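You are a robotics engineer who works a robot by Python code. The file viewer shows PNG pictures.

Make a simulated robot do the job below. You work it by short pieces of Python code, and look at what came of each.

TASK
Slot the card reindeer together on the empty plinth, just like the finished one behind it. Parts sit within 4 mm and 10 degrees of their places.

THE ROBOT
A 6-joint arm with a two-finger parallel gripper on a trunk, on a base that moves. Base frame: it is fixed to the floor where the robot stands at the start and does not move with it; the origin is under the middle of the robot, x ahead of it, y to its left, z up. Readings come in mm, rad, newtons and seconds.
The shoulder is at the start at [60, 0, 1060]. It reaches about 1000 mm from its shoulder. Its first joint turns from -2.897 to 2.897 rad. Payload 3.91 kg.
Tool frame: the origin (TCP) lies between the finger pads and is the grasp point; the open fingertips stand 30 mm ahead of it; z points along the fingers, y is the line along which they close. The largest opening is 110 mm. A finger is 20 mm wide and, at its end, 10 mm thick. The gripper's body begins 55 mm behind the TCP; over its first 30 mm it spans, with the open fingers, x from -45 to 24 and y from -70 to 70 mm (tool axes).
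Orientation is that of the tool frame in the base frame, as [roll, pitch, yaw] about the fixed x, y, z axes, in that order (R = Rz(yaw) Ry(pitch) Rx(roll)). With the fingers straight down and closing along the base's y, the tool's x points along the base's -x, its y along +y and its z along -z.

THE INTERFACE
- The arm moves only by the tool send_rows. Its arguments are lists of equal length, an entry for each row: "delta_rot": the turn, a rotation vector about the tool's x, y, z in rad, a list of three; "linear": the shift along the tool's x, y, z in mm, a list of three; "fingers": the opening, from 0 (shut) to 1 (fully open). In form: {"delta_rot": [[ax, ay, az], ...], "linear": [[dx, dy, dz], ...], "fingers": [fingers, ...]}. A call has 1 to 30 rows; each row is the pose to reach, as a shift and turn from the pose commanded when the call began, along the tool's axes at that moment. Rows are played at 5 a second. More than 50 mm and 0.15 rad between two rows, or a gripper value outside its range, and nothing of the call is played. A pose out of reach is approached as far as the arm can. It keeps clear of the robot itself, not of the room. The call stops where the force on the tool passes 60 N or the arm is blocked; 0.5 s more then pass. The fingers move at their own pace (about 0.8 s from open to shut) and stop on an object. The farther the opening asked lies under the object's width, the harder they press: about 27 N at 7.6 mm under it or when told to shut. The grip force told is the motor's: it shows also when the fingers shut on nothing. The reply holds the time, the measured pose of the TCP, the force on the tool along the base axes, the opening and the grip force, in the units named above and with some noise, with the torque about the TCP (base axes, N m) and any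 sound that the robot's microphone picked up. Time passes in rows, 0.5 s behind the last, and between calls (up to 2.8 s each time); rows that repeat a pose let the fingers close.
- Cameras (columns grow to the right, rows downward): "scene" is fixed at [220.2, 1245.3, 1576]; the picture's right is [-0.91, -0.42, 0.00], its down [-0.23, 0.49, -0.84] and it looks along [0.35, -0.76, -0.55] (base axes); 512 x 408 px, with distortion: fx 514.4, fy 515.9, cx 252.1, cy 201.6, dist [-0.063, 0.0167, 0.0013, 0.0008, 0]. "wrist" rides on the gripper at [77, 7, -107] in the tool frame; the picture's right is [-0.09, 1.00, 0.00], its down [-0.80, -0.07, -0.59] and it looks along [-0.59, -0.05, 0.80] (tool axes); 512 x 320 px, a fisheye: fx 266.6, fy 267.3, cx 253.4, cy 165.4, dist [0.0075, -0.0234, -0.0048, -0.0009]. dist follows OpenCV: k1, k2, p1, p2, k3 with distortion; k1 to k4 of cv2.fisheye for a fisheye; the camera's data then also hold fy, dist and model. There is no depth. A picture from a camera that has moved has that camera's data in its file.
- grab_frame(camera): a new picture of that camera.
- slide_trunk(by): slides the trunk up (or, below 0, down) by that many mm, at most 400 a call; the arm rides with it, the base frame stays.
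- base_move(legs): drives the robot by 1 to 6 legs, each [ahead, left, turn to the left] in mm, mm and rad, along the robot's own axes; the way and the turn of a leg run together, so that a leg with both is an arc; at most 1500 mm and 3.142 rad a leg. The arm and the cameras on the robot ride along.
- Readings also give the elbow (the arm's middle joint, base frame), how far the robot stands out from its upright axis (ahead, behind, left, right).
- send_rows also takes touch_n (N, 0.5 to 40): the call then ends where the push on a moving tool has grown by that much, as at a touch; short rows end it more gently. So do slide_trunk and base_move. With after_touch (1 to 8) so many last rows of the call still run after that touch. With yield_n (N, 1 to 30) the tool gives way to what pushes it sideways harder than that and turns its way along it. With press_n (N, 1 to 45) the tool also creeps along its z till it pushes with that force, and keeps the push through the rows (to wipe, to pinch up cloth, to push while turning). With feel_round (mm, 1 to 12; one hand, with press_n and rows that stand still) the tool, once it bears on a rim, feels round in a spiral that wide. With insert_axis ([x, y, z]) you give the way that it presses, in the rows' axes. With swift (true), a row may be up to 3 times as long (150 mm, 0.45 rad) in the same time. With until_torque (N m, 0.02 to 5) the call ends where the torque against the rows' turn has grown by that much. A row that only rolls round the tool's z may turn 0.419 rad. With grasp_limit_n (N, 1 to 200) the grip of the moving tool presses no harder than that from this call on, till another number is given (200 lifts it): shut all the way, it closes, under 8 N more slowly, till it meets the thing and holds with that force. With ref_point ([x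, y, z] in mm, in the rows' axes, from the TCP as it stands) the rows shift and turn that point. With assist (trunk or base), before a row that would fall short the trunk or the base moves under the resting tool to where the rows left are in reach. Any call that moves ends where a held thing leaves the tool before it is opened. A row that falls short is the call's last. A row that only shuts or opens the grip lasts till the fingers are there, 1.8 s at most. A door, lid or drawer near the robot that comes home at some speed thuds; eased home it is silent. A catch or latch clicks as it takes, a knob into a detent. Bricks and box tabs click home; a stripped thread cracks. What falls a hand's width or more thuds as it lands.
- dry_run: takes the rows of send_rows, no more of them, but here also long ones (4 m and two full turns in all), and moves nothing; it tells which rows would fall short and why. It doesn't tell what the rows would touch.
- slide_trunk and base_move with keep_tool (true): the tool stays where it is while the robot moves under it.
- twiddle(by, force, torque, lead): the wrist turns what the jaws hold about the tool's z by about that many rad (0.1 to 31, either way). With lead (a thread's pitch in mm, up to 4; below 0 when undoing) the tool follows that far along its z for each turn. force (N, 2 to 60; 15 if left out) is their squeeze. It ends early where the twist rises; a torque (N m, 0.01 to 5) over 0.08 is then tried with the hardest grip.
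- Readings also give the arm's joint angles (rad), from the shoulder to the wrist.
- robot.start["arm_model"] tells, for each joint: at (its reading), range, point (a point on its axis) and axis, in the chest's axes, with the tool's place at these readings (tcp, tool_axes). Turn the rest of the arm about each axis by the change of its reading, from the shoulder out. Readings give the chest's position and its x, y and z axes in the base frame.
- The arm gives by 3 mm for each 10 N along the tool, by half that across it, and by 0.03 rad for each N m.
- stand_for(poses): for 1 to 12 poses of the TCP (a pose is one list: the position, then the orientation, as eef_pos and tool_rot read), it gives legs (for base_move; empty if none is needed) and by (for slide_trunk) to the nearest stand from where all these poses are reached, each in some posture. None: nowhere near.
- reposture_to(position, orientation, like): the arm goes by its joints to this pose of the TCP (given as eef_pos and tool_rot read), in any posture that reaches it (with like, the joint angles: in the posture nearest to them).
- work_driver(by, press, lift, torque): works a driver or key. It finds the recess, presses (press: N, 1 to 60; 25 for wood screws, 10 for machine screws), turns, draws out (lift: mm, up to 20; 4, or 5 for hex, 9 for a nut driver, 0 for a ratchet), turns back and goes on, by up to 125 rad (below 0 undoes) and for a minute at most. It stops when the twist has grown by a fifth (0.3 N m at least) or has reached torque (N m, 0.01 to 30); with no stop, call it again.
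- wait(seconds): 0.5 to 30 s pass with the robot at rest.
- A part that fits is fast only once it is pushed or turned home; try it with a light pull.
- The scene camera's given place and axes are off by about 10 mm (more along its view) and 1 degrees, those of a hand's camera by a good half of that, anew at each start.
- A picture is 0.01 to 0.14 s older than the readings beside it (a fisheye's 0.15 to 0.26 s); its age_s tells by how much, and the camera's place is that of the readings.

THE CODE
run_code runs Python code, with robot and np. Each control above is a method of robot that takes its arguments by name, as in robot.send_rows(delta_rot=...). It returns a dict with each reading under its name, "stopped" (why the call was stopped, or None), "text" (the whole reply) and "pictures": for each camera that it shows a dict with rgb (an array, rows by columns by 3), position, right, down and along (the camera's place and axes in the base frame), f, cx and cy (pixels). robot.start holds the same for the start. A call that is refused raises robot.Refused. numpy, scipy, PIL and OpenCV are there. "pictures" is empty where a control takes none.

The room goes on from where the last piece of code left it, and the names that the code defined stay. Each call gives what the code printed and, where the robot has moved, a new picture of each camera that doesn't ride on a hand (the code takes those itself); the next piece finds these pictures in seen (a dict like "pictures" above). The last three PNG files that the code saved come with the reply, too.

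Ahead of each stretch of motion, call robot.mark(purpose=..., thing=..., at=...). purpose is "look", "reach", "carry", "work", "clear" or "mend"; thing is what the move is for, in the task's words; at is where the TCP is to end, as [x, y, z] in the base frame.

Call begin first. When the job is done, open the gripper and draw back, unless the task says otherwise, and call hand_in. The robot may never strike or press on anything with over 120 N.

Request:
begin()

```text
The code runs in /workdir/runs/start0.
time: 0.0
eef_pos: [451.2, 75.0, 1050.4]
tool_rot: [-3.14, 0.0, -3.141]
contact_force: [0.4, 0.0, 0.0]
ft_torque: [0.02, -0.01, -0.01]
width: 110.0
grasp_force: 0.1
joint angles: [-0.351, 0.365, 0.0, 1.73, 0.0, 1.047, 0.351]
elbow: [162.1, 37.8, 1478.1]
trunk travel left (down, up): [-475.0, 65.0]
robot x, y, heading: [-1.6, -2.5, -0.001]
stands out: [499.0, 280.0, 280.0, 280.0]
chest position: [1.0, 0.9, 1060.2]
chest axes: [[1.0, 0.0, -0.0006], [0.0, 1.0, -0.0003], [0.0006, 0.0003, 1.0]]
at 0 s; pictures: scene
```

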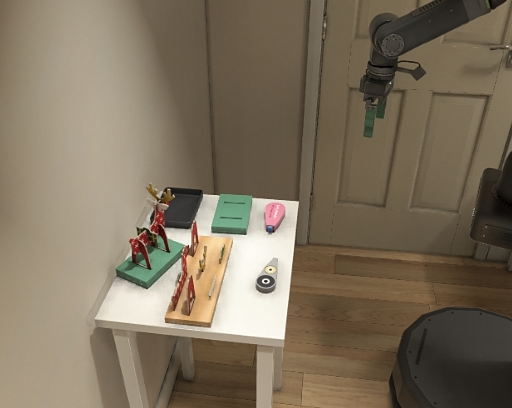

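```python
from PIL import Image
import cv2
print(robot.start.keys())
for k,v in robot.start.items():
    if k not in('pictures','text'): print(k,v)
p=robot.start['pictures']['scene']
print({k:v for k,v in p.items() if k!='rgb'})
Image.fromarray(p['rgb'][160:350,90:310]).resize((1320,1140),Image.LANCZOS).save('s.png')
w=robot.grab_frame(camera='wrist')
print(w.keys())
pw=w['pictures']['wrist']
print({k:v for k,v in pw.items() if k!='rgb'})
Image.fromarray(pw['rgb']).resize((1024,640),Image.LANCZOS).save('w.png')
```

```text
dict_keys(['stopped', 'text', 'time', 'eef_pos', 'tool_rot', 'contact_force', 'ft_torque', 'width', 'grasp_force', 'joint angles', 'elbow', 'trunk travel left (down, up)', 'robot x, y, heading', 'stands out', 'chest position', 'chest axes', 'pictures', 'arm_model'])
stopped None
time 0.0
eef_pos [451.2, 75.0, 1050.4]
tool_rot [-3.14, 0.0, -3.141]
contact_force [0.4, 0.0, 0.0]
ft_torque [0.02, -0.01, -0.01]
width 110.0
grasp_force 0.1
joint angles [-0.351, 0.365, 0.0, 1.73, 0.0, 1.047, 0.351]
elbow [162.1, 37.8, 1478.1]
trunk travel left (down, up) [-475.0, 65.0]
robot x, y, heading [-1.6, -2.5, -0.001]
stands out [499.0, 280.0, 280.0, 280.0]
chest position [1.0, 0.9, 1060.2]
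chest axes [[1.0, 0.0, -0.0006], [0.0, 1.0, -0.0003], [0.0006, 0.0003, 1.0]]
arm_model {'at': [-0.35116, 0.36408, 0.0, 1.73049, 0.0, 1.04702, 0.35116], 'range': [[-2.86234, 2.86234], [-1.46608, 2.05949], [0.0, 0.0], [0.03491, 2.6529], [-2.86234, 2.86234], [-2.00713, 2.00713], [-3.00197, 3.00197]], 'point': [[59.4, -0.3, -179.8], [59.3, -0.4, 0.2], [102.4, 15.4, 120.7], [159.0, 36.1, 419.8], [229.2, 61.9, 319.0], [450.7, 73.7, 196.7], [450.8, 73.7, 126.7]], 'axis': [[0.0006, 0.0003, -1.0], [-0.3439, 0.939, 0.0001], [0.0, 0.0, 0.0], [-0.3439, 0.939, 0.0001], [0.8134, 0.298, -0.4995], [-0.344, 0.939, 0.0], [0.0007, 0.0003, -1.0]], 'slides': [False, False, False, False, False, False, False], 'tcp': [450.9, 73.7, -8.3], 'tool_axes': [[-1.0, 0.0001, -0.0007], [0.0001, 1.0, 0.0003], [0.0007, 0.0003, -1.0]]}
{'position': array([ 220.2, 1245.3, 1576. ]), 'right': array([-0.9071, -0.4208,  0.    ]), 'down': array([-0.2296,  0.4949, -0.8381]), 'along': array([ 0.3527, -0.7602, -0.5456]), 'f': 514.4, 'cx': 252.1, 'cy': 201.6, 'fy': 515.9, 'dist': array([-0.063 ,  0.0167,  0.0013,  0.0008,  0.    ]), 'model': 'radial', 'age_s': 0.101}
dict_keys(['stopped', 'text', 'taken', 'pictures'])
{'position': array([ 374. ,   80.8, 1157.5]), 'right': array([8.870e-02, 9.961e-01, 3.000e-04]), 'down': array([ 0.8021, -0.0715,  0.593 ]), 'along': array([ 0.5907, -0.0522, -0.8052]), 'f': 266.6, 'cx': 253.4, 'cy': 165.4, 'fy': 267.3, 'dist': array([ 0.0075, -0.0234, -0.0048, -0.0009]), 'model': 'fisheye', 'age_s': 0.196}
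at 0 s; pictures: s.png, w.png
```

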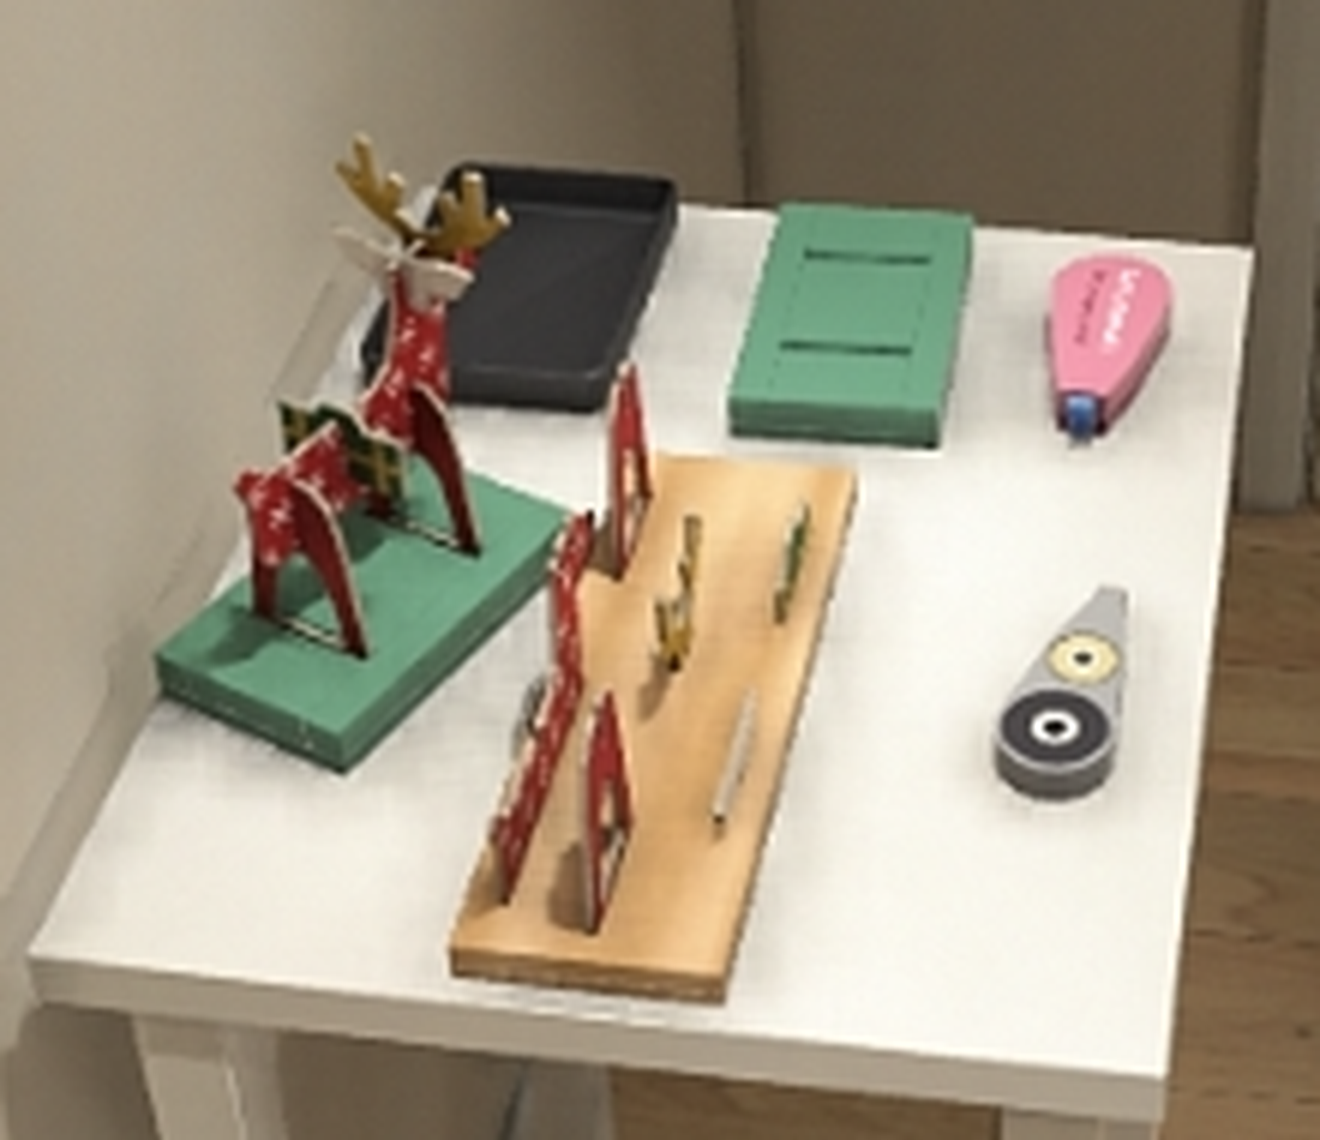

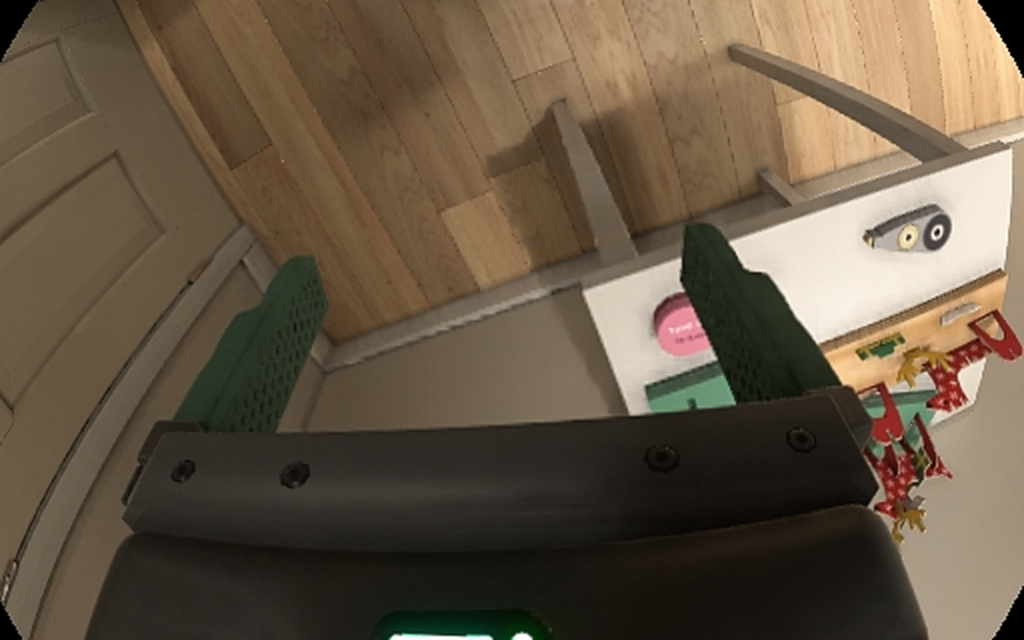

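```python
from scipy.spatial.transform import Rotation as Rot
from scipy.optimize import least_squares
np.set_printoptions(precision=2,suppress=True,linewidth=150)
def KM(c): return np.array([[c['f'],0,c['cx']],[0,c.get('fy',c['f']),c['cy']],[0,0,1.]])
def CR(c): return np.array([c['right'],c['down'],c['along']],float).T
def ray(c,uv):
    p=np.array(uv,float).reshape(1,1,2)
    if c['model']=='fisheye':
        x=(p[0,0,0]-c['cx'])/c['f']; y=(p[0,0,1]-c['cy'])/c['fy']; td=np.hypot(x,y); k=c['dist']; t=td
        for _ in range(30):
            t=t-(t*(1+k[0]*t**2+k[1]*t**4+k[2]*t**6+k[3]*t**8)-td)/(1+3*k[0]*t**2+5*k[1]*t**4+7*k[2]*t**6+9*k[3]*t**8)
        d=np.array([np.sin(t)*x/max(td,1e-9),np.sin(t)*y/max(td,1e-9),np.cos(t)])
    else:
        n=cv2.undistortPoints(p,KM(c),np.array(c['dist']))[0,0]; d=np.array([n[0],n[1],1])
    d=CR(c)@d; return d/np.linalg.norm(d)
def proj(c,P):
    P=np.atleast_2d(np.array(P,float)); Q=(P-c['position'])@CR(c)
    k=c['dist']
    if c['model']=='fisheye':
        r=np.hypot(Q[:,0],Q[:,1]); t=np.arctan2(r,Q[:,2]); td=t*(1+k[0]*t**2+k[1]*t**4+k[2]*t**6+k[3]*t**8)
        x=Q[:,0]/np.maximum(r,1e-9)*td; y=Q[:,1]/np.maximum(r,1e-9)*td
    else:
        a=Q[:,0]/Q[:,2]; b=Q[:,1]/Q[:,2]; r2=a*a+b*b; g=1+k[0]*r2+k[1]*r2**2+k[4]*r2**3
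        x=a*g+2*k[2]*a*b+k[3]*(r2+2*a*a); y=b*g+k[2]*(r2+2*b*b)+2*k[3]*a*b
    return np.c_[c['f']*x+c['cx'],c['fy']*y+c['cy']]
def onz(c,uv,z):
    d=ray(c,uv); return c['position']+d*(z-c['position'][2])/d[2]
def onplane(c,uv,p0,n):
    d=ray(c,uv); return c['position']+d*((np.array(p0)-c['position'])@n)/(d@n)
def tri(obs):
    A=np.zeros((3,3));b=np.zeros(3)
    for c,uv in obs:
        d=ray(c,uv);M=np.eye(3)-np.outer(d,d);A+=M;b+=M@c['position']
    P=np.linalg.solve(A,b)
    return P,[np.round(proj(c,P)[0]-uv,1) for c,uv in obs]
S0=p; W0=pw
s=lambda u,v:np.array([(u+.5)/6-.5+90,(v+.5)/6-.5+160])
w2=lambda u,v:np.array([(u+.5)/2-.5,(v+.5)/2-.5])
for n,a,b in [('tc1',(1253,250),(583,290)),('tc2',(1165,1075),(1010,148)),('tape',(1053,726),(937,232)),('tape2',(1083,658),(908,237)),('plinth',(972,215),(646,387))]:
    print(n,tri([(S0,s(*a)),(W0,w2(*b))]))
```

```text
tc1 (array([600.08, 120.34, 806.56]), [array([0.7, 0.7]), array([0. , 1.7])])
tc2 (array([461.36, 577.08, 790.41]), [array([-0.3, -0.1]), array([-0. , -0.3])])
tape (array([552.85, 457.63, 811.45]), [array([0.5, 0.4]), array([0. , 0.8])])
tape2 (array([557.89, 418.47, 811.99]), [array([0.4, 0.4]), array([0. , 0.7])])
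plinth (array([709.88, 175.66, 818.95]), [array([2.7, 3.5]), array([-0.3,  6.7])])
at 0 s; pictures: none, as the robot has not moved
```

```python
for n,a,z in [('tc1',(1253,250),797),('tc2',(1165,1075),797),('tc3',(28,955),797),
 ('pl_a',(783,203),818),('pl_b',(972,215),818),('pl_c',(940,415),818),('pl_d',(730,402),818),('pl_c0',(937,445),797),
 ('sl1a',(805,254),818),('sl1b',(932,260),818),('sl2a',(780,346),818),('sl2b',(912,351),818),
 ('rk_a',(655,453),812),('rk_b',(857,468),812),('rk_c',(725,975),812),('rk_d',(450,948),812),
 ('m_a',(157,652),818),('m_b',(342,738),818),('m_c',(580,510),818),
 ('leg1a',(620,578),812),('leg1b',(650,500),812),('leg2a',(593,932),812),('leg2b',(630,835),812),('ear_a',(718,830),812),('sad_a',(780,622),812),('ant',(675,668),812),('body',(507,900),812)]:
    print(n,onz(S0,s(*a),z))
print(onz(W0,w2(583,290),797),onz(W0,w2(1010,148),797))
Image.fromarray(pw['rgb'][110:290,380:512]).resize((132*7,180*7),Image.LANCZOS).rotate(180).save('w.png')
```

```text
tc1 [607.77 104.09 797.  ]
tc2 [458.68 582.81 797.  ]
tc3 [834.03 699.63 797.  ]
pl_a [808.08 188.89 818.  ]
pl_b [724.58 161.55 818.  ]
pl_c [671.29 307.78 818.  ]
pl_d [755.09 336.54 818.  ]
pl_c0 [675.74 301.69 797.  ]
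sl1a [778.96 222.76 818.  ]
sl1b [725.01 203.16 818.  ]
sl2a [755.28 291.44 818.  ]
sl2b [702.13 270.9  818.  ]
rk_a [770.21 373.91 812.  ]
rk_b [689.94 347.87 812.  ]
rk_c [604.01 617.1  812.  ]
rk_d [694.28 645.88 812.  ]
m_a [874.36 569.08 818.  ]
m_b [783.32 579.12 818.  ]
m_c [774.2  426.39 818.  ]
leg1a [742.07 450.44 812.  ]
leg1b [756.27 402.27 812.  ]
leg2a [654.21 618.81 812.  ]
leg2b [666.46 572.71 812.  ]
ear_a [639.54 557.34 812.  ]
sad_a [672.87 447.52 812.  ]
ant [696.19 487.93 812.  ]
body [688.82 618.37 812.  ]
[603.04 121.45 797.  ] [460.43 568.4  797.  ]
at 0 s; pictures: w.png
```

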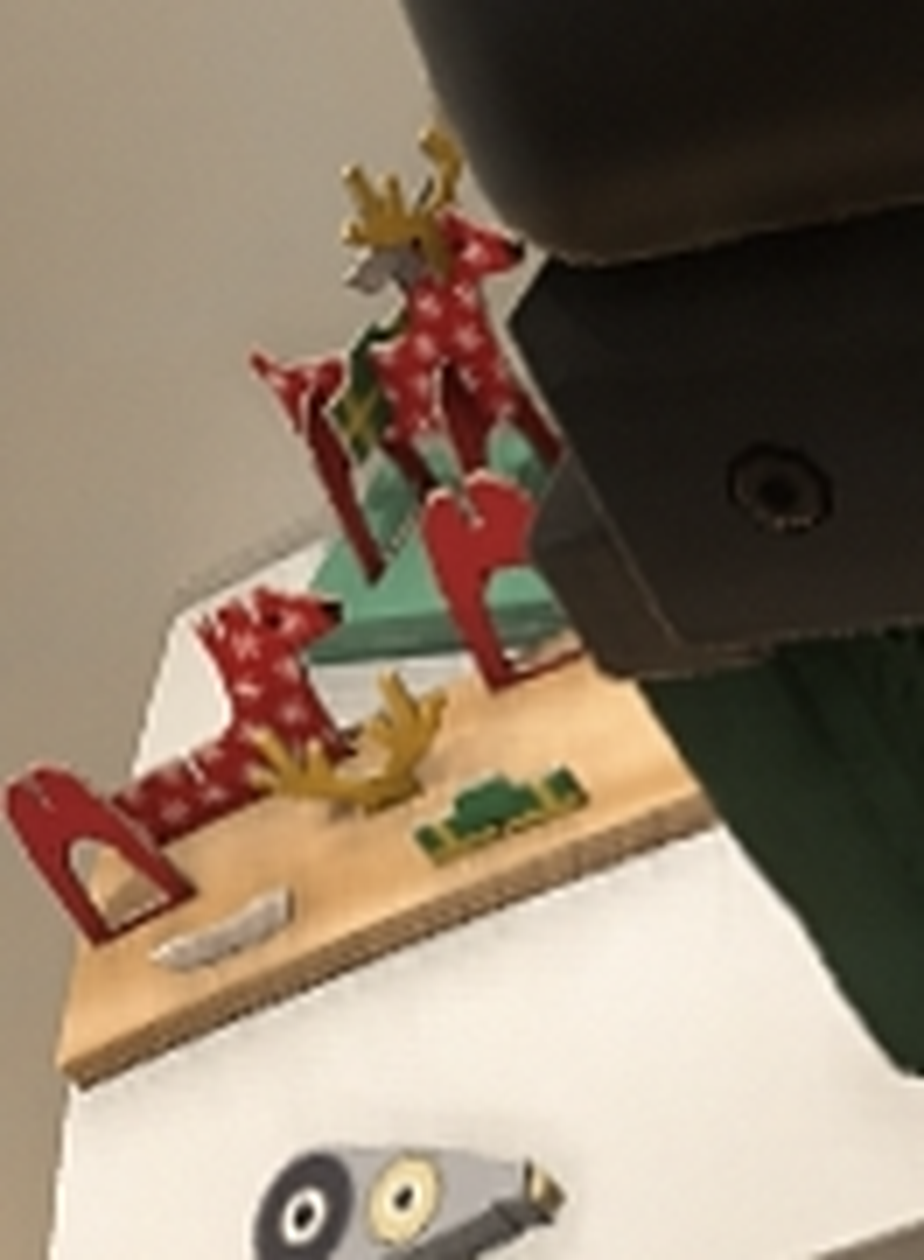

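```python
TH=0.305
U=np.array([np.cos(TH),np.sin(TH),0]);V=np.array([-np.sin(TH),np.cos(TH),0]);Z=np.array([0,0,1.])
TB=np.array([U,V,Z]).T   # table axes -> base
def B(u,v,z): return TB@np.array([u,v,z],float)
def T(P): return np.array(P)@TB
tgt=B(250,170,0)
h=TH/2
al=np.array([[np.cos(h),np.sin(h)],[-np.sin(h),np.cos(h)]])@tgt[:2]*h/np.sin(h)
print(tgt,al)
robot.mark(purpose='reach',thing='card reindeer parts on the rack',at=B(701,245,1050).tolist())
r=robot.base_move(legs=[[float(al[0]),float(al[1]),TH]])
print(r['text'])
def snap(n=6,cam='wrist'):
    ps=[robot.grab_frame(camera=cam)['pictures'][cam] for _ in range(n)]
    c=dict(ps[-1]); c['rgb']=np.mean([q['rgb'].astype(float) for q in ps],0)
    c['all']=ps
    for k in('position','right','down','along'): c[k]=np.mean([q[k] for q in ps],0)
    return c
def show(c,name,box=None,k=2,rot=False,gam=1.0):
    a=np.clip(c['rgb'],0,255)
    if box: a=a[box[1]:box[3],box[0]:box[2]]
    a=255*(a/255)**gam
    a=cv2.resize(a.astype(np.float32),None,fx=k,fy=k,interpolation=cv2.INTER_CUBIC)
    im=Image.fromarray(np.clip(a,0,255).astype(np.uint8))
    if rot: im=im.rotate(180)
    im.save(name)
W1=snap()
for q in W1['all']: print(q['position'],q['along']*1000,q['age_s'],q['rgb'].mean())
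show(W1,'w.png',k=3)
```

```text
[187.41 237.23   0.  ] [222.13 206.81]
time: 2.4
eef_pos: [595.9, 443.9, 1050.5]
tool_rot: [-3.139, -0.003, -2.839]
contact_force: [0.3, 0.2, 0.1]
ft_torque: [0.04, -0.01, 0.03]
width: 110.0
grasp_force: 0.1
joint angles: [-0.351, 0.365, 0.0, 1.731, 0.0, 1.047, 0.351]
elbow: [329.3, 319.8, 1478.3]
trunk travel left (down, up): [-475.0, 65.0]
robot x, y, heading: [187.6, 237.6, 0.307]
stands out: [499.0, 280.0, 280.0, 280.0]
chest position: [187.1, 237.8, 1060.0]
chest axes: [[0.9542, 0.2993, -0.0007], [-0.2993, 0.9542, -0.0004], [0.0006, 0.0006, 1.0]]
[ 518.2  426.5 1158.5] [ 579.7  125.4 -805.1] 0.196 105.27326863606771
[ 518.2  426.5 1158.5] [ 579.7  125.4 -805.1] 0.196 100.56084594726562
[ 518.2  426.5 1158.5] [ 579.7  125.4 -805.1] 0.196 103.40625
[ 518.2  426.5 1158.5] [ 579.7  125.4 -805.1] 0.196 107.93365885416667
[ 518.2  426.5 1158.5] [ 579.7  125.4 -805.1] 0.196 95.58118896484375
[ 518.2  426.5 1158.5] [ 579.7  125.4 -805.1] 0.196 106.75459798177083
at 2 s; pictures: scene, w.png
```

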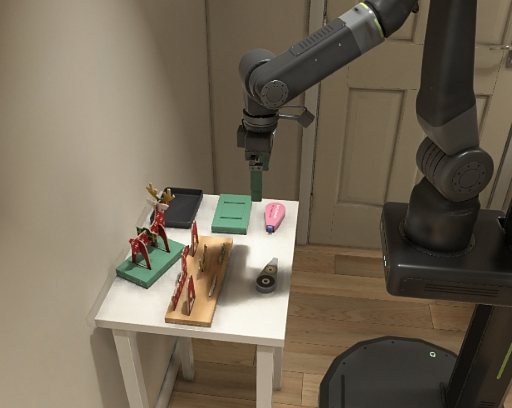

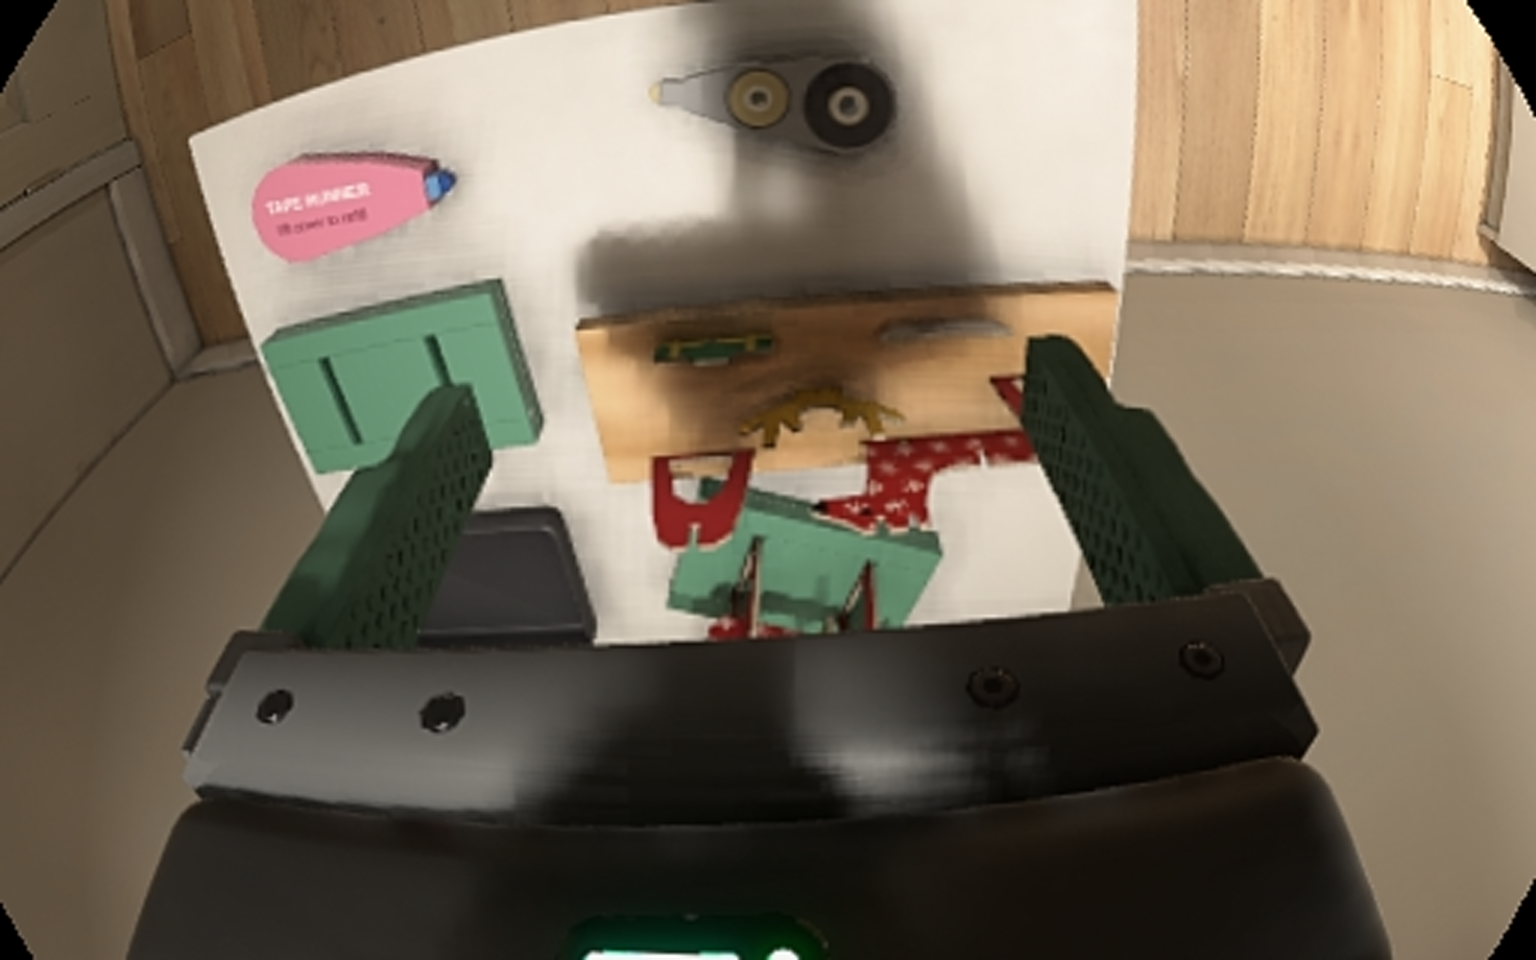

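```python
def RT(r): return Rot.from_euler('xyz',r['tool_rot']).as_matrix()
np.set_printoptions(precision=4)
for rr,c in[(robot.start,W0),(r,W1)]:
    R=RT(rr); print((c['position']-np.array(rr['eef_pos']))@R); print(R.T@CR(c))
print(W1['all'][0]['position'],CR(W1['all'][0]))
print(w['text'],w['taken'])
np.set_printoptions(precision=2)
W1=snap(16)
show(W1,'w.png',box=(185,85,385,225),k=7,rot=True,gam=0.7)
S1=snap(16,'scene')
show(S1,'s.png',box=(105,175,245,335),k=8,gam=0.8)
```

```text
[  77.1965    5.6752 -107.1092]
[[-0.0893 -0.8021 -0.5907]
 [ 0.996  -0.0729 -0.0513]
 [-0.0019 -0.5929  0.8053]]
[  79.6786    6.2654 -107.7781]
[[-0.0864 -0.8005 -0.5931]
 [ 0.9962 -0.0697 -0.051 ]
 [-0.0005 -0.5953  0.8035]]
[ 518.2  426.5 1158.5] [[-0.2144  0.7861  0.5797]
 [ 0.9767  0.174   0.1254]
 [-0.0023  0.5931 -0.8051]]
taken
at 2 s; pictures: w.png, s.png
```

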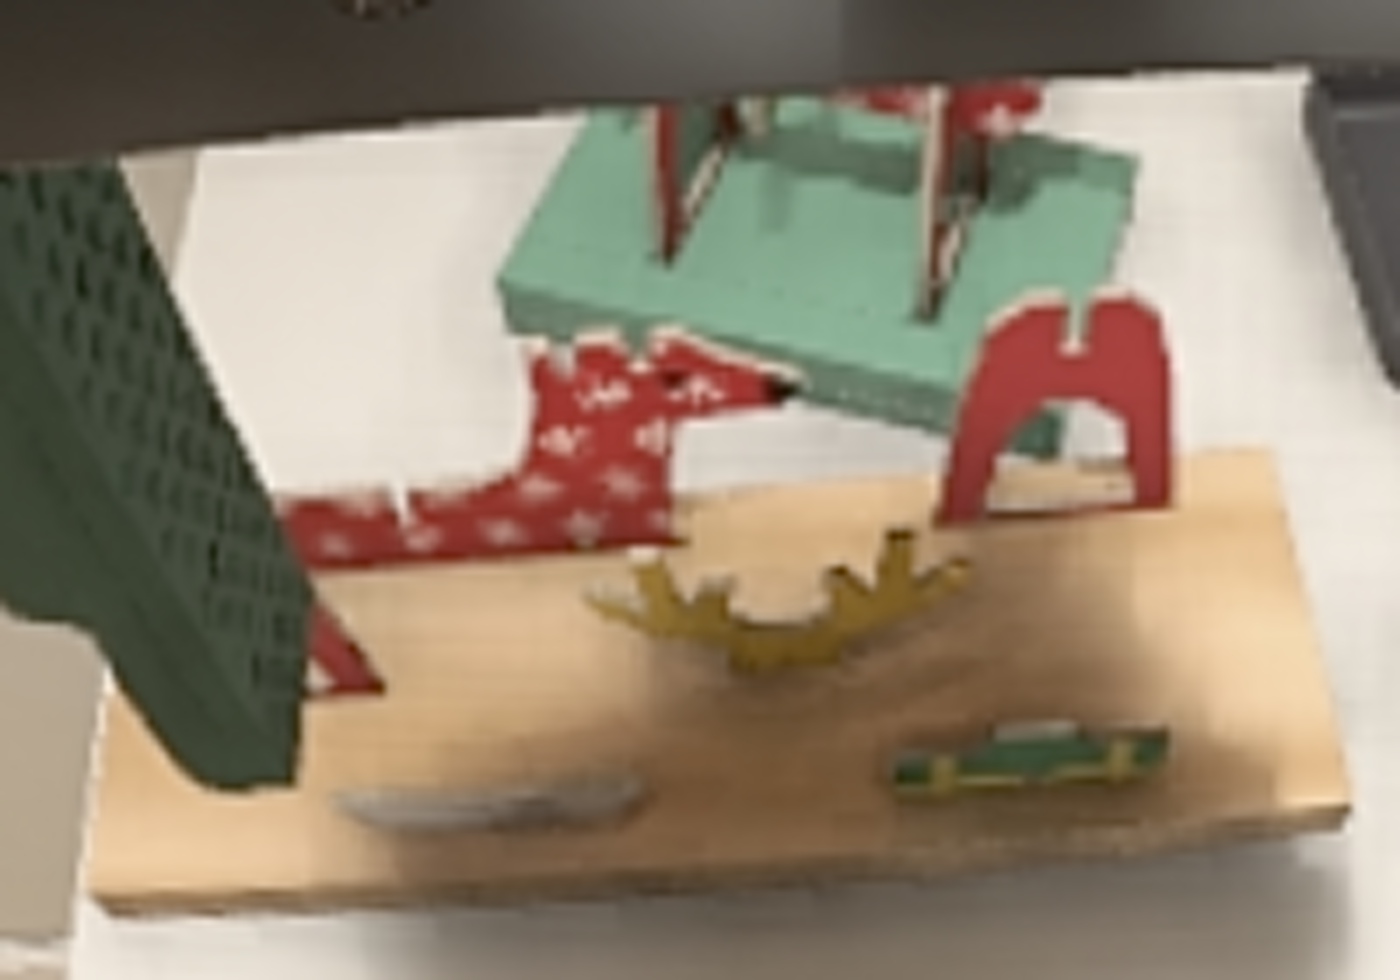

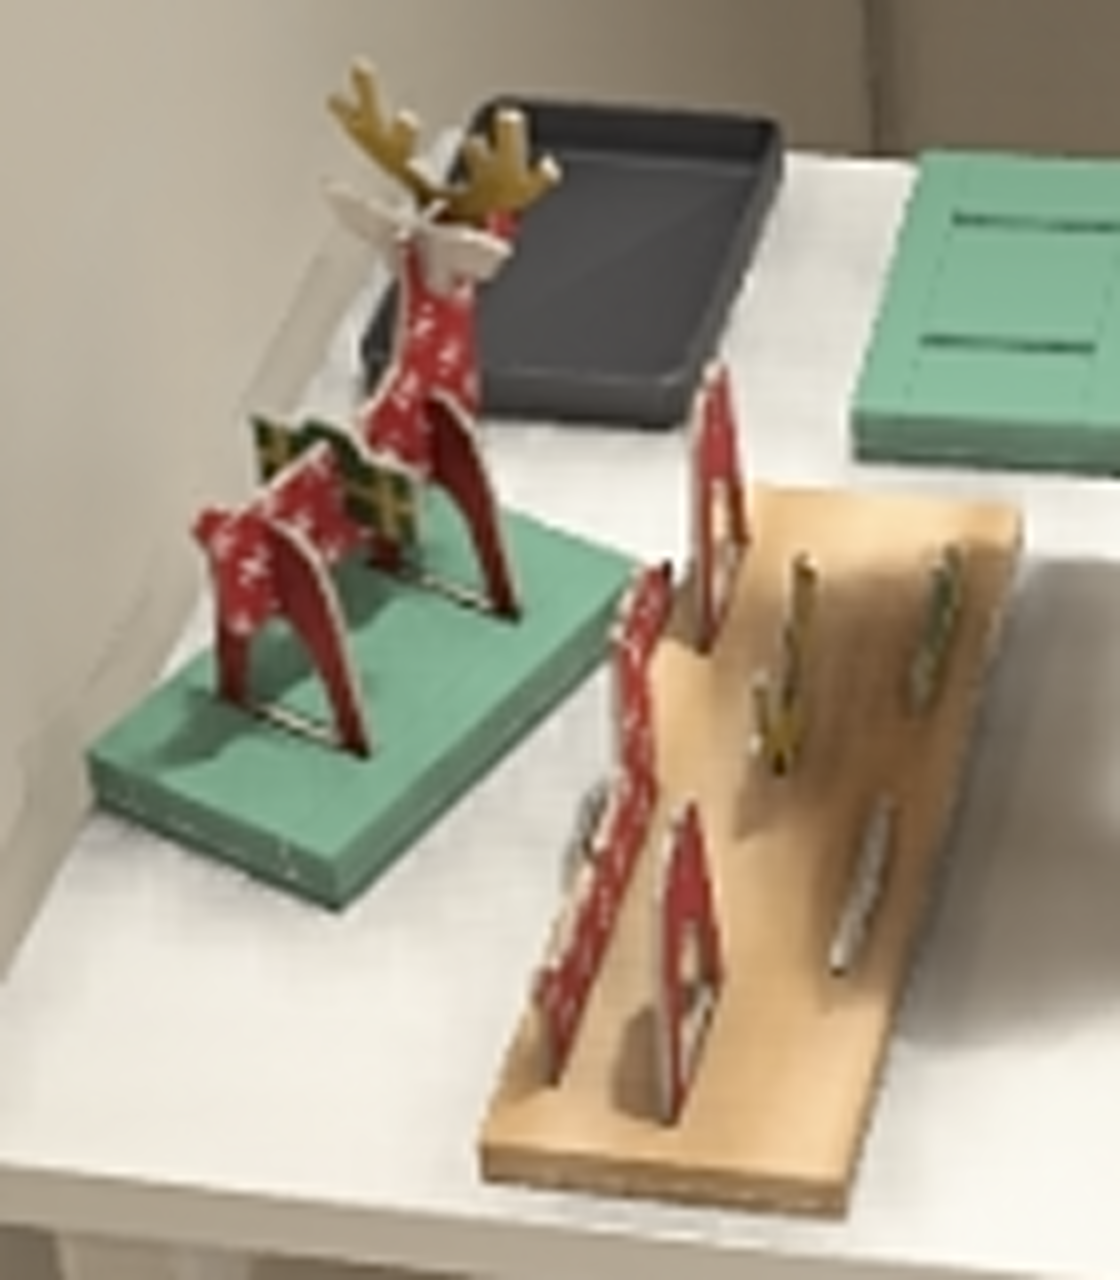

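```python
def unz(box,k,rot=False):
    def f(u,v):
        if rot: u=(box[2]-box[0])*k-1-u; v=(box[3]-box[1])*k-1-v
        return np.array([(u+.5)/k-.5+box[0],(v+.5)/k-.5+box[1]])
    return f
a0=unz((380,110,512,290),7,True); s8=unz((105,175,245,335),8); a1=unz((185,85,385,225),7,True); w3=unz((0,0,512,320),3)
def tt(n,obs):
    P,e=tri(obs); print(n,T(P),[x.tolist() for x in e]); return T(P)
tt('m ant near top',[(W0,a0(352,172)),(S1,s8(511,115))])
tt('m ant near out',[(W0,a0(345,237)),(S1,s8(550,168))])
tt('m ant far top',[(W0,a0(430,132)),(S1,s8(362,65))])
tt('m tail',[(W0,a0(255,358)),(S1,s8(200,520))])
tt('m ear near',[(W0,a0(350,280)),(S1,s8(510,248))])
tt('m nose',[(W0,a0(522,250)),(S1,s8(512,215))])
tt('body nose',[(W0,a0(342,607)),(S1,s8(668,565)),(W1,a1(795,385))])
tt('leg1 left foot',[(W0,a0(497,690)),(S1,s8(705,650)),(W1,a1(938,524))])
tt('leg1 right foot',[(S1,s8(748,540)),(W1,a1(1172,505))])
tt('leg1 top',[(W0,a0(462,482)),(S1,s8(715,370)),(W1,a1(1078,298))])
tt('leg2 right foot',[(W0,a0(195,895)),(S1,s8(721,985)),(W1,a1(385,690))])
tt('leg2 left foot',[(W0,a0(97,945)),(S1,s8(672,1122))])
tt('leg2 top',[(W0,a0(33,772)),(S1,s8(685,815))])
tt('rack fl',[(W0,a0(58,1070)),(S1,s8(848,1180)),(W1,a1(90,897))])
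tt('rack fr',[(S1,s8(1022,508)),(W1,a1(1350,803))])
tt('rack br',[(S1,s8(755,485)),(W1,a1(1272,447))])
tt('m pl b',[(S1,s8(337,868)),(W1,a1(498,283))])
tt('m leg r',[(S1,s8(367,755)),(W1,a1(665,262))])
tt('m leg f',[(S1,s8(518,618)),(W1,a1(925,320))])
tt('tc1',[(S1,s(1253,250)),(W1,w3(190,138)),(W0,w2(583,290))])
tt('tape',[(S1,s(1053,726)),(W1,w3(847,104)),(W0,w2(937,232))])
tt('tape w',[(W1,w3(847,104)),(W0,w2(937,232))])
tt('pl b',[(S1,s(972,215)),(W1,w3(263,343))])
tt('pl c',[(S1,s(940,415)),(W1,w3(490,290))])
tt('pl d',[(S1,s(730,402)),(W1,w3(535,440))])
tt('sl1 b',[(S1,s(932,260)),(W1,w3(324,357))])
tt('sl1 a',[(S1,s(805,254)),(W1,w3(358,443))])
tt('sl2 b',[(S1,s(912,351)),(W1,w3(431,336))])
```

```text
m ant near top [888.69 190.4  974.98] [[-0.3, 3.5], [1.3, 2.9]]
m ant near out [876.92 195.86 961.83] [[-0.3, 3.7], [1.5, 3.0]]
m ant far top [932.75 175.04 968.38] [[-0.7, 7.7], [3.0, 6.7]]
m tail [954.9  287.51 903.12] [[-0.2, 2.6], [1.4, 2.5]]
m ear near [887.56 206.45 942.61] [[-0.2, 3.1], [1.3, 2.5]]
m nose [902.58 156.64 919.93] [[-0.3, 3.1], [1.3, 2.5]]
body nose [841.3  247.76 867.12] [[2.4, 2.7], [-0.1, 3.0], [-5.3, -1.8]]
leg1 left foot [841.64 218.03 812.93] [[2.5, 2.3], [-0.3, 2.9], [-5.3, -1.6]]
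leg1 right foot [835.59 176.86 829.97] [[0.3, 0.3], [-0.1, 0.6]]
leg1 top [840.49 190.48 890.2 ] [[3.3, 2.6], [-0.5, 4.0], [-7.9, -1.1]]
leg2 right foot [809.38 344.47 810.24] [[1.2, 1.7], [-0.7, 1.1], [-2.4, -2.7]]
leg2 left foot [807.66 393.   808.78] [[-0.0, 1.4], [1.1, 1.1]]
leg2 top [806.69 360.71 883.82] [[-0.1, 1.6], [1.0, 1.2]]
rack fl [762.57 408.06 809.77] [[1.2, 1.9], [-0.7, 1.1], [-2.2, -3.2]]
rack fr [758.63 155.05 834.66] [[-0.5, -0.3], [0.1, -1.1]]
rack br [840.11 155.63 836.79] [[-0.7, -0.6], [0.3, -1.5]]
m pl b [917.   325.04 823.15] [[0.3, 0.4], [-0.1, 0.6]]
m leg r [919.37 283.79 826.09] [[0.9, 1.0], [-0.3, 1.7]]
m leg f [891.93 224.16 830.6 ] [[0.7, 0.8], [-0.3, 1.5]]
tc1 [617.4  -63.77 797.32] [[-2.7, 3.6], [-6.5, -3.8], [2.0, 2.6]]
tape [668.95 276.35 811.97] [[-1.7, 1.9], [-4.8, -4.4], [2.2, 2.1]]
tape w [676.98 284.09 795.32] [[0.4, -0.5], [-0.2, 0.4]]
pl b [729.69  12.56 866.66] [[-0.0, 0.0], [0.0, -0.0]]
pl c [730.45 122.7  841.78] [[-0.9, -0.4], [0.1, -1.8]]
pl d [814.12 122.88 838.54] [[0.2, 0.2], [-0.1, 0.5]]
sl1 b [743.76  40.08 860.82] [[-0.3, -0.1], [0.1, -0.6]]
sl1 a [797.63  34.46 853.7 ] [[0.5, 0.5], [-0.2, 1.2]]
sl2 b [745.33  92.86 850.86] [[-0.5, -0.3], [0.1, -1.2]]
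at 2 s; pictures: none, as the robot has not moved
```

```python
R0=Rot.from_euler('xyz',[np.pi,0,np.pi]).as_matrix()
XR0=RT(robot.start).T@CR(W0); Xt0=np.array([77.,6.8,-107.])
def toolcam(c,XR,Xt):
    d=dict(c); d['position']=Xt; d['right'],d['down'],d['along']=XR.T; return d
def overlay(c,lines,name,box=(0,0,512,320),k=3,rot=False,gam=1.0,pts=(),cols=None,grid=False):
    a=np.clip(c['rgb'],0,255)[box[1]:box[3],box[0]:box[2]]
    a=255*(a/255.)**gam
    a=np.clip(cv2.resize(a.astype(np.float32),None,fx=k,fy=k,interpolation=cv2.INTER_CUBIC),0,255).astype(np.uint8).copy()
    for i,L in enumerate(lines):
        L=np.array(L,float); Q=np.vstack([np.linspace(L[j],L[j+1],6) for j in range(len(L)-1)])
        q=(proj(c,Q)-np.array(box[:2])+.5)*k-.5
        cv2.polylines(a,[np.round(q*16).astype(np.int32)],False,(0,255,255) if cols is None else cols[i],1,cv2.LINE_AA,4)
    for P in pts:
        q=(proj(c,P)[0]-np.array(box[:2])+.5)*k-.5
        cv2.circle(a,tuple(np.round(q*16).astype(int).tolist()),48,(0,0,255),1,cv2.LINE_AA,4)
    im=Image.fromarray(a)
    if rot: im=im.rotate(180)
    im.save(name)
def fingerlines(wd):
    L=[]
    for sg in(-1,1):
        a=sg*wd/2;b=sg*(wd/2+10)
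        L+=[[(10,a,30),(-10,a,30),(-10,b,30),(10,b,30),(10,a,30)],[(10,a,30),(10,a,-30)],[(-10,a,30),(-10,a,-30)],[(10,b,30),(10,b,0)]]
    return L
ct=toolcam(W1,XR0,Xt0)
overlay(ct,fingerlines(110),'a.png',box=(80,110,190,225),k=9,gam=0.6)
overlay(ct,fingerlines(110),'b.png',box=(325,100,435,215),k=9,gam=0.6)
```

```text
at 2 s; pictures: a.png, b.png
```

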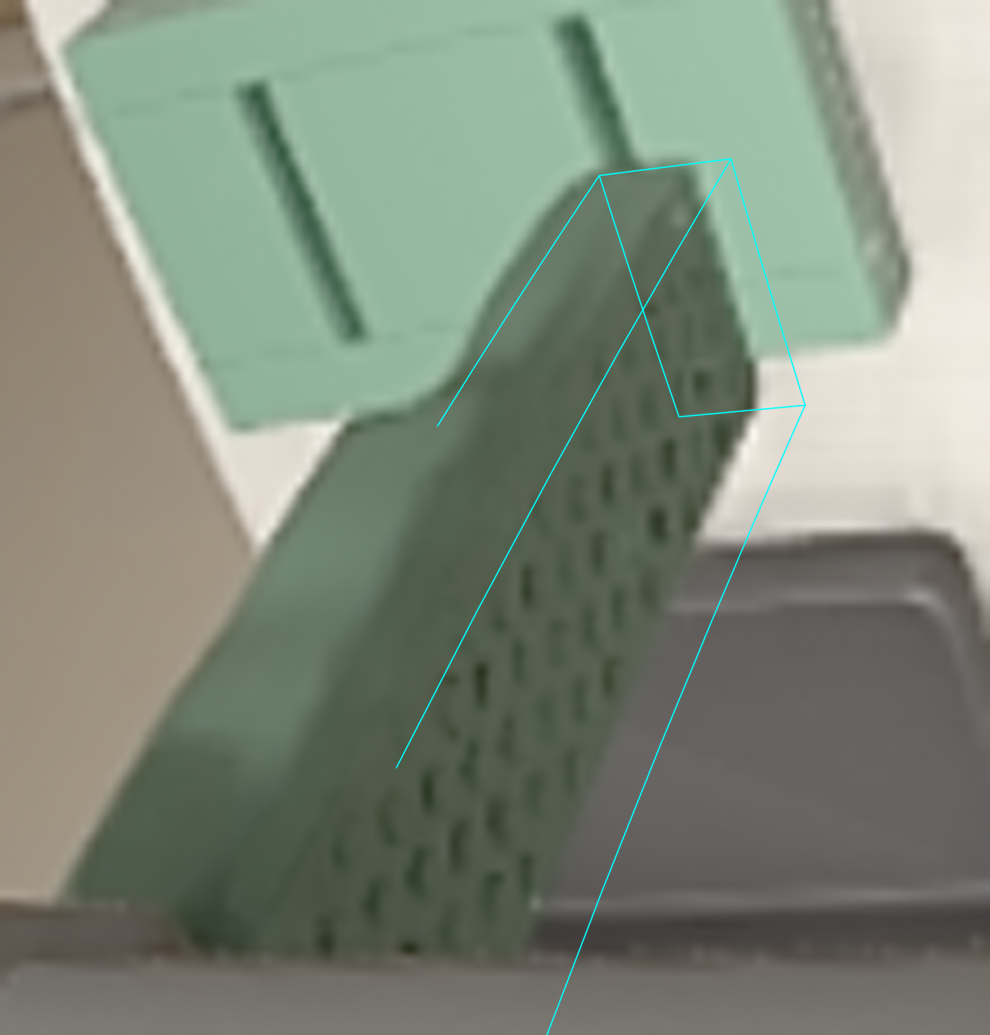

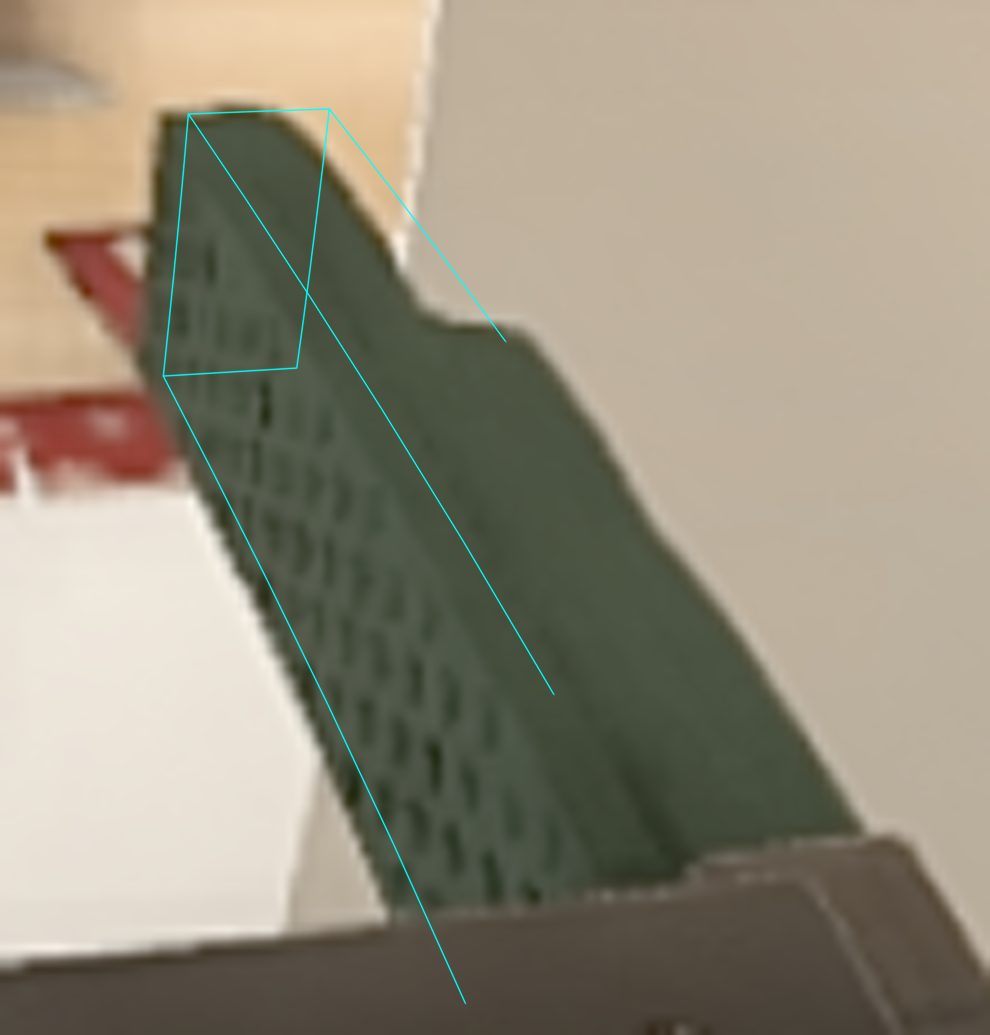

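```python
def Rtool(yaw=0,pitch=0,roll=0):
    # yaw about z (deg, from table axes); pitch: fingers swing towards -tool x (away from the camera); roll about tool x
    return TB@Rot.from_euler('z',yaw,degrees=True).as_matrix()@np.diag([-1.,1,-1])@Rot.from_euler('y',-pitch,degrees=True).as_matrix()@Rot.from_euler('x',roll,degrees=True).as_matrix()
print(T(Rtool(0,40)[:,2]))
def orth(M):
    u_,_,vt=np.linalg.svd(M); return u_@vt
XR0=orth(XR0)
def pose_from_cam(c):
    R=orth(CR(c))@XR0.T; return c['position']-R@Xt0,R
def cur():
    return pose_from_cam(robot.grab_frame(camera='wrist')['pictures']['wrist'])
def desc(P,R):
    M=TB.T@R@np.diag([-1.,1,-1]); e=Rot.from_matrix(M).as_euler('ZYX',degrees=True)
    return 'P %s yaw %.2f pitch %.2f roll %.2f'%(T(P),e[0],-e[1],-e[2])
LOG=[]
def plan(P0,R0_,wps,f0,vmax=40,wmax=0.12,nmin=2):
    # wps: list of (P base, R, opening mm); rounded corners, eased ends
    Ps=[P0]+[w_[0] for w_ in wps]; Rs=[R0_]+[w_[1] for w_ in wps]; Fs=[f0]+[w_[2] for w_ in wps]
    d=[max(np.linalg.norm(Ps[i+1]-Ps[i])/vmax,Rot.from_matrix(Rs[i].T@Rs[i+1]).magnitude()/wmax,1e-3) for i in range(len(wps))]
    S=np.r_[0,np.cumsum(d)]; n=max(nmin,int(np.ceil(S[-1]))+1)
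    wt=np.ones(n)
    if n>2: wt[0]=wt[-1]=0.5
    ss=np.cumsum(wt)/wt.sum()*S[-1]
    out=[]
    for x in ss:
        i=min(np.searchsorted(S,x-1e-9)-1,len(d)-1); i=max(i,0); a=(x-S[i])/d[i]
        out.append((Ps[i]+a*(Ps[i+1]-Ps[i]),Rs[i]@Rot.from_rotvec(a*Rot.from_matrix(Rs[i].T@Rs[i+1]).as_rotvec()).as_matrix(),Fs[i]+a*(Fs[i+1]-Fs[i])))
    return out
def rows(P0,R0_,path):
    return dict(delta_rot=[Rot.from_matrix(R0_.T@R).as_rotvec().tolist() for P,R,f in path],linear=[((P-P0)@R0_).tolist() for P,R,f in path],fingers=[float(np.clip(f/110,0,1)) for P,R,f in path])
FING=110.
def go(wps,vmax=40,wmax=0.12,dry=False,nmin=2,**kw):
    global FING,r
    P0,Rc=cur(); path=plan(P0,Rc,wps,FING,vmax,wmax,nmin); rw=rows(P0,Rc,path)
    if dry:
        print(len(path),robot.dry_run(**rw)['text']); return
    r=robot.send_rows(**rw,**kw); FING=wps[-1][2]
    P1,R1=cur(); LOG.append((r,P1,R1))
    print('rows',len(path),'stopped',r['stopped'],'F',T(r['contact_force']),'tq',T(r['ft_torque']),'w',r['width'],r['grasp_force'])
    print(' aim ',desc(*wps[-1][:2])); print(' cam ',desc(P1,R1)); print(' read',desc(np.array(r['eef_pos']),RT(r)))
    return r
print(desc(*cur()))
wp=[(B(775,262,955),Rtool(0,40),110)]
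go(wp,dry=True)
robot.mark(purpose='look',thing='finished reindeer and the parts on the rack',at=wp[-1][0].tolist())
go(wp); print(r['text'])
W2=snap(16); show(W2,'w.png',k=3,rot=True,gam=0.8)
```

```text
[ 0.64 -0.   -0.77]
P [ 699.35  243.99 1051.52] yaw 0.02 pitch -0.00 roll 0.24
7 would fall short: row 5, 6, 7 (row 5: the arm can't take that pose from this posture; short by 5.0 mm and 0.035 rad; another posture of the arm reaches the last pose; with assist the robot looks for a place from which the rows are in reach)
rows 7 stopped None F [-0.19 -0.26  0.3 ] tq [ 0.03 -0.01 -0.04] w 110.0 0.1
 aim  P [775. 262. 955.] yaw 0.00 pitch 40.00 roll 0.00
 cam  P [753.87 256.35 981.34] yaw -0.15 pitch 28.31 roll 0.23
 read P [753.68 256.41 984.3 ] yaw -0.25 pitch 28.19 roll 0.09
time: 4.6
eef_pos: [641.9, 470.9, 984.3]
tool_rot: [-3.14, 0.492, -2.841]
contact_force: [-0.1, -0.3, 0.3]
ft_torque: [0.03, 0.0, -0.04]
width: 110.0
grasp_force: 0.1
joint angles: [-0.347, 0.483, 0.0, 2.082, -0.99, 0.197, 1.293]
elbow: [366.9, 350.5, 1464.4]
out of reach, approached as far as the arm can: row 5 (row 5: the arm can't take that pose from this posture; short by 5.0 mm and 0.035 rad)
joints allow a turn about the tool's z of: [1.745, -4.363]
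trunk travel left (down, up): [-475.0, 65.0]
robot x, y, heading: [187.7, 237.7, 0.307]
stands out: [527.0, 280.0, 280.0, 280.0]
chest position: [187.2, 237.8, 1060.0]
chest axes: [[0.9542, 0.2992, -0.0007], [-0.2992, 0.9542, -0.0004], [0.0005, 0.0005, 1.0]]
at 5 s; pictures: scene, w.png
```

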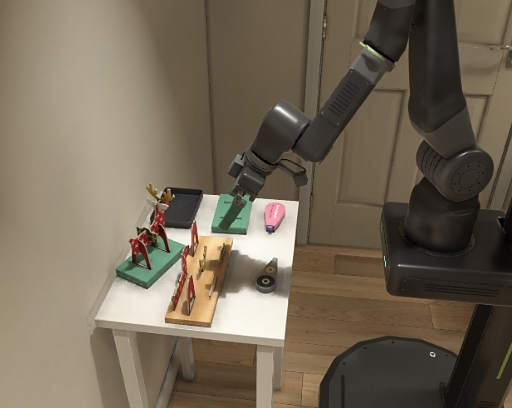

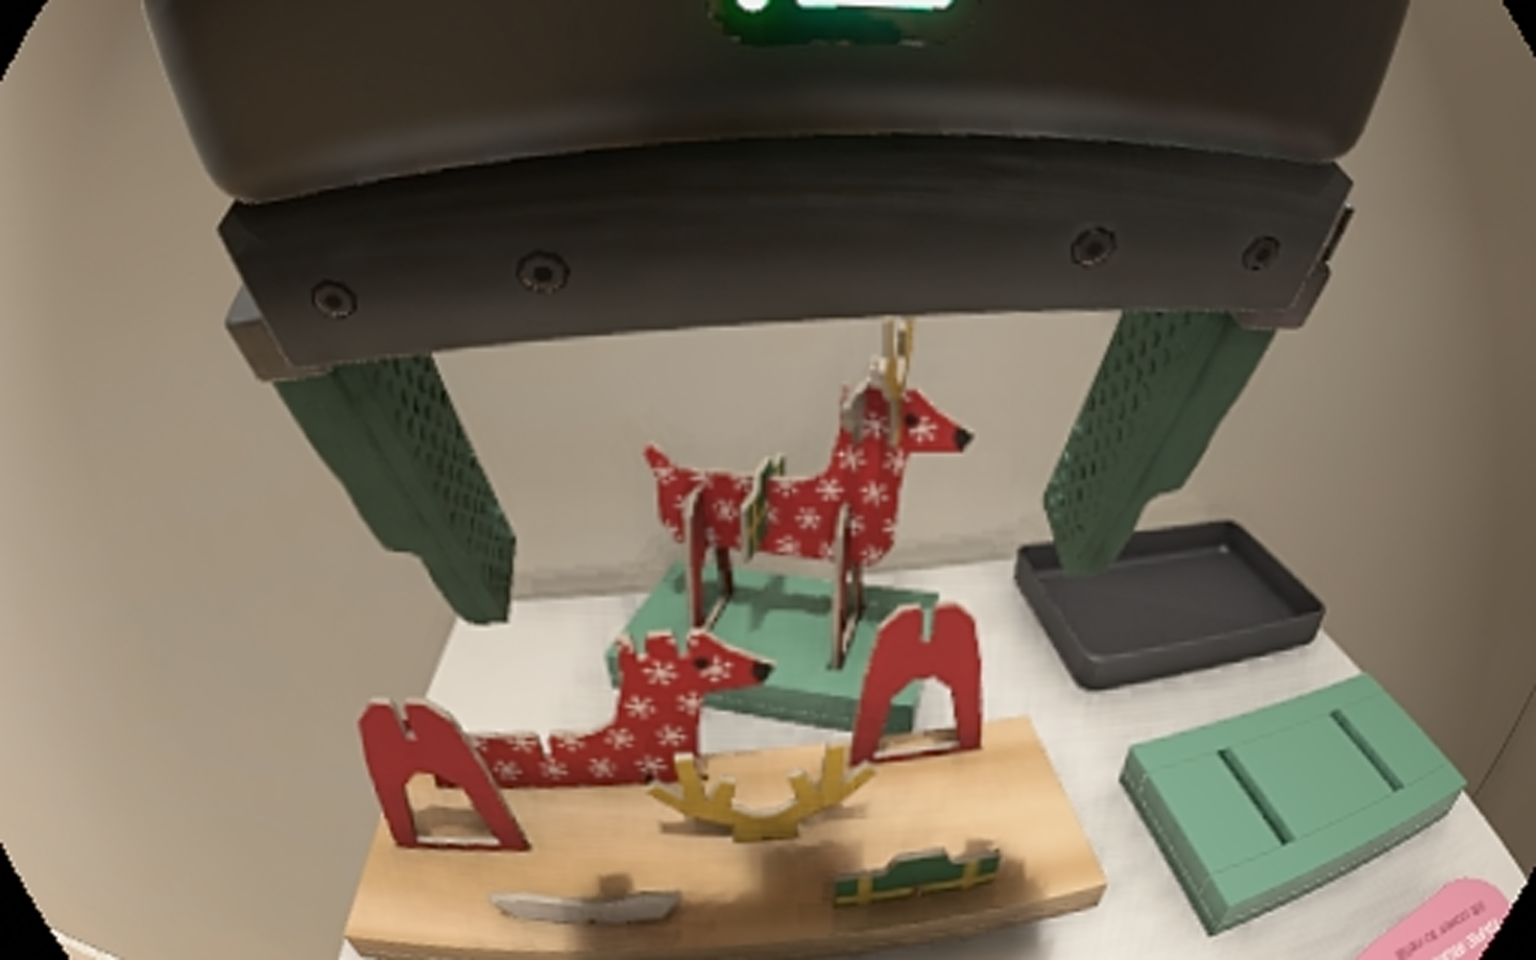

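```python
W2=snap(30)
print(desc(*cur()))
show(W2,'a.png',box=(180,70,320,220),k=8,rot=True,gam=0.8)
show(W2,'b.png',box=(240,0,405,120),k=8,rot=True,gam=0.8)
show(W2,'c.png',box=(135,0,305,130),k=8,rot=True,gam=0.8)
```

```text
P [753.87 256.35 981.34] yaw -0.15 pitch 28.31 roll 0.23
at 5 s; pictures: a.png, b.png, c.png
```

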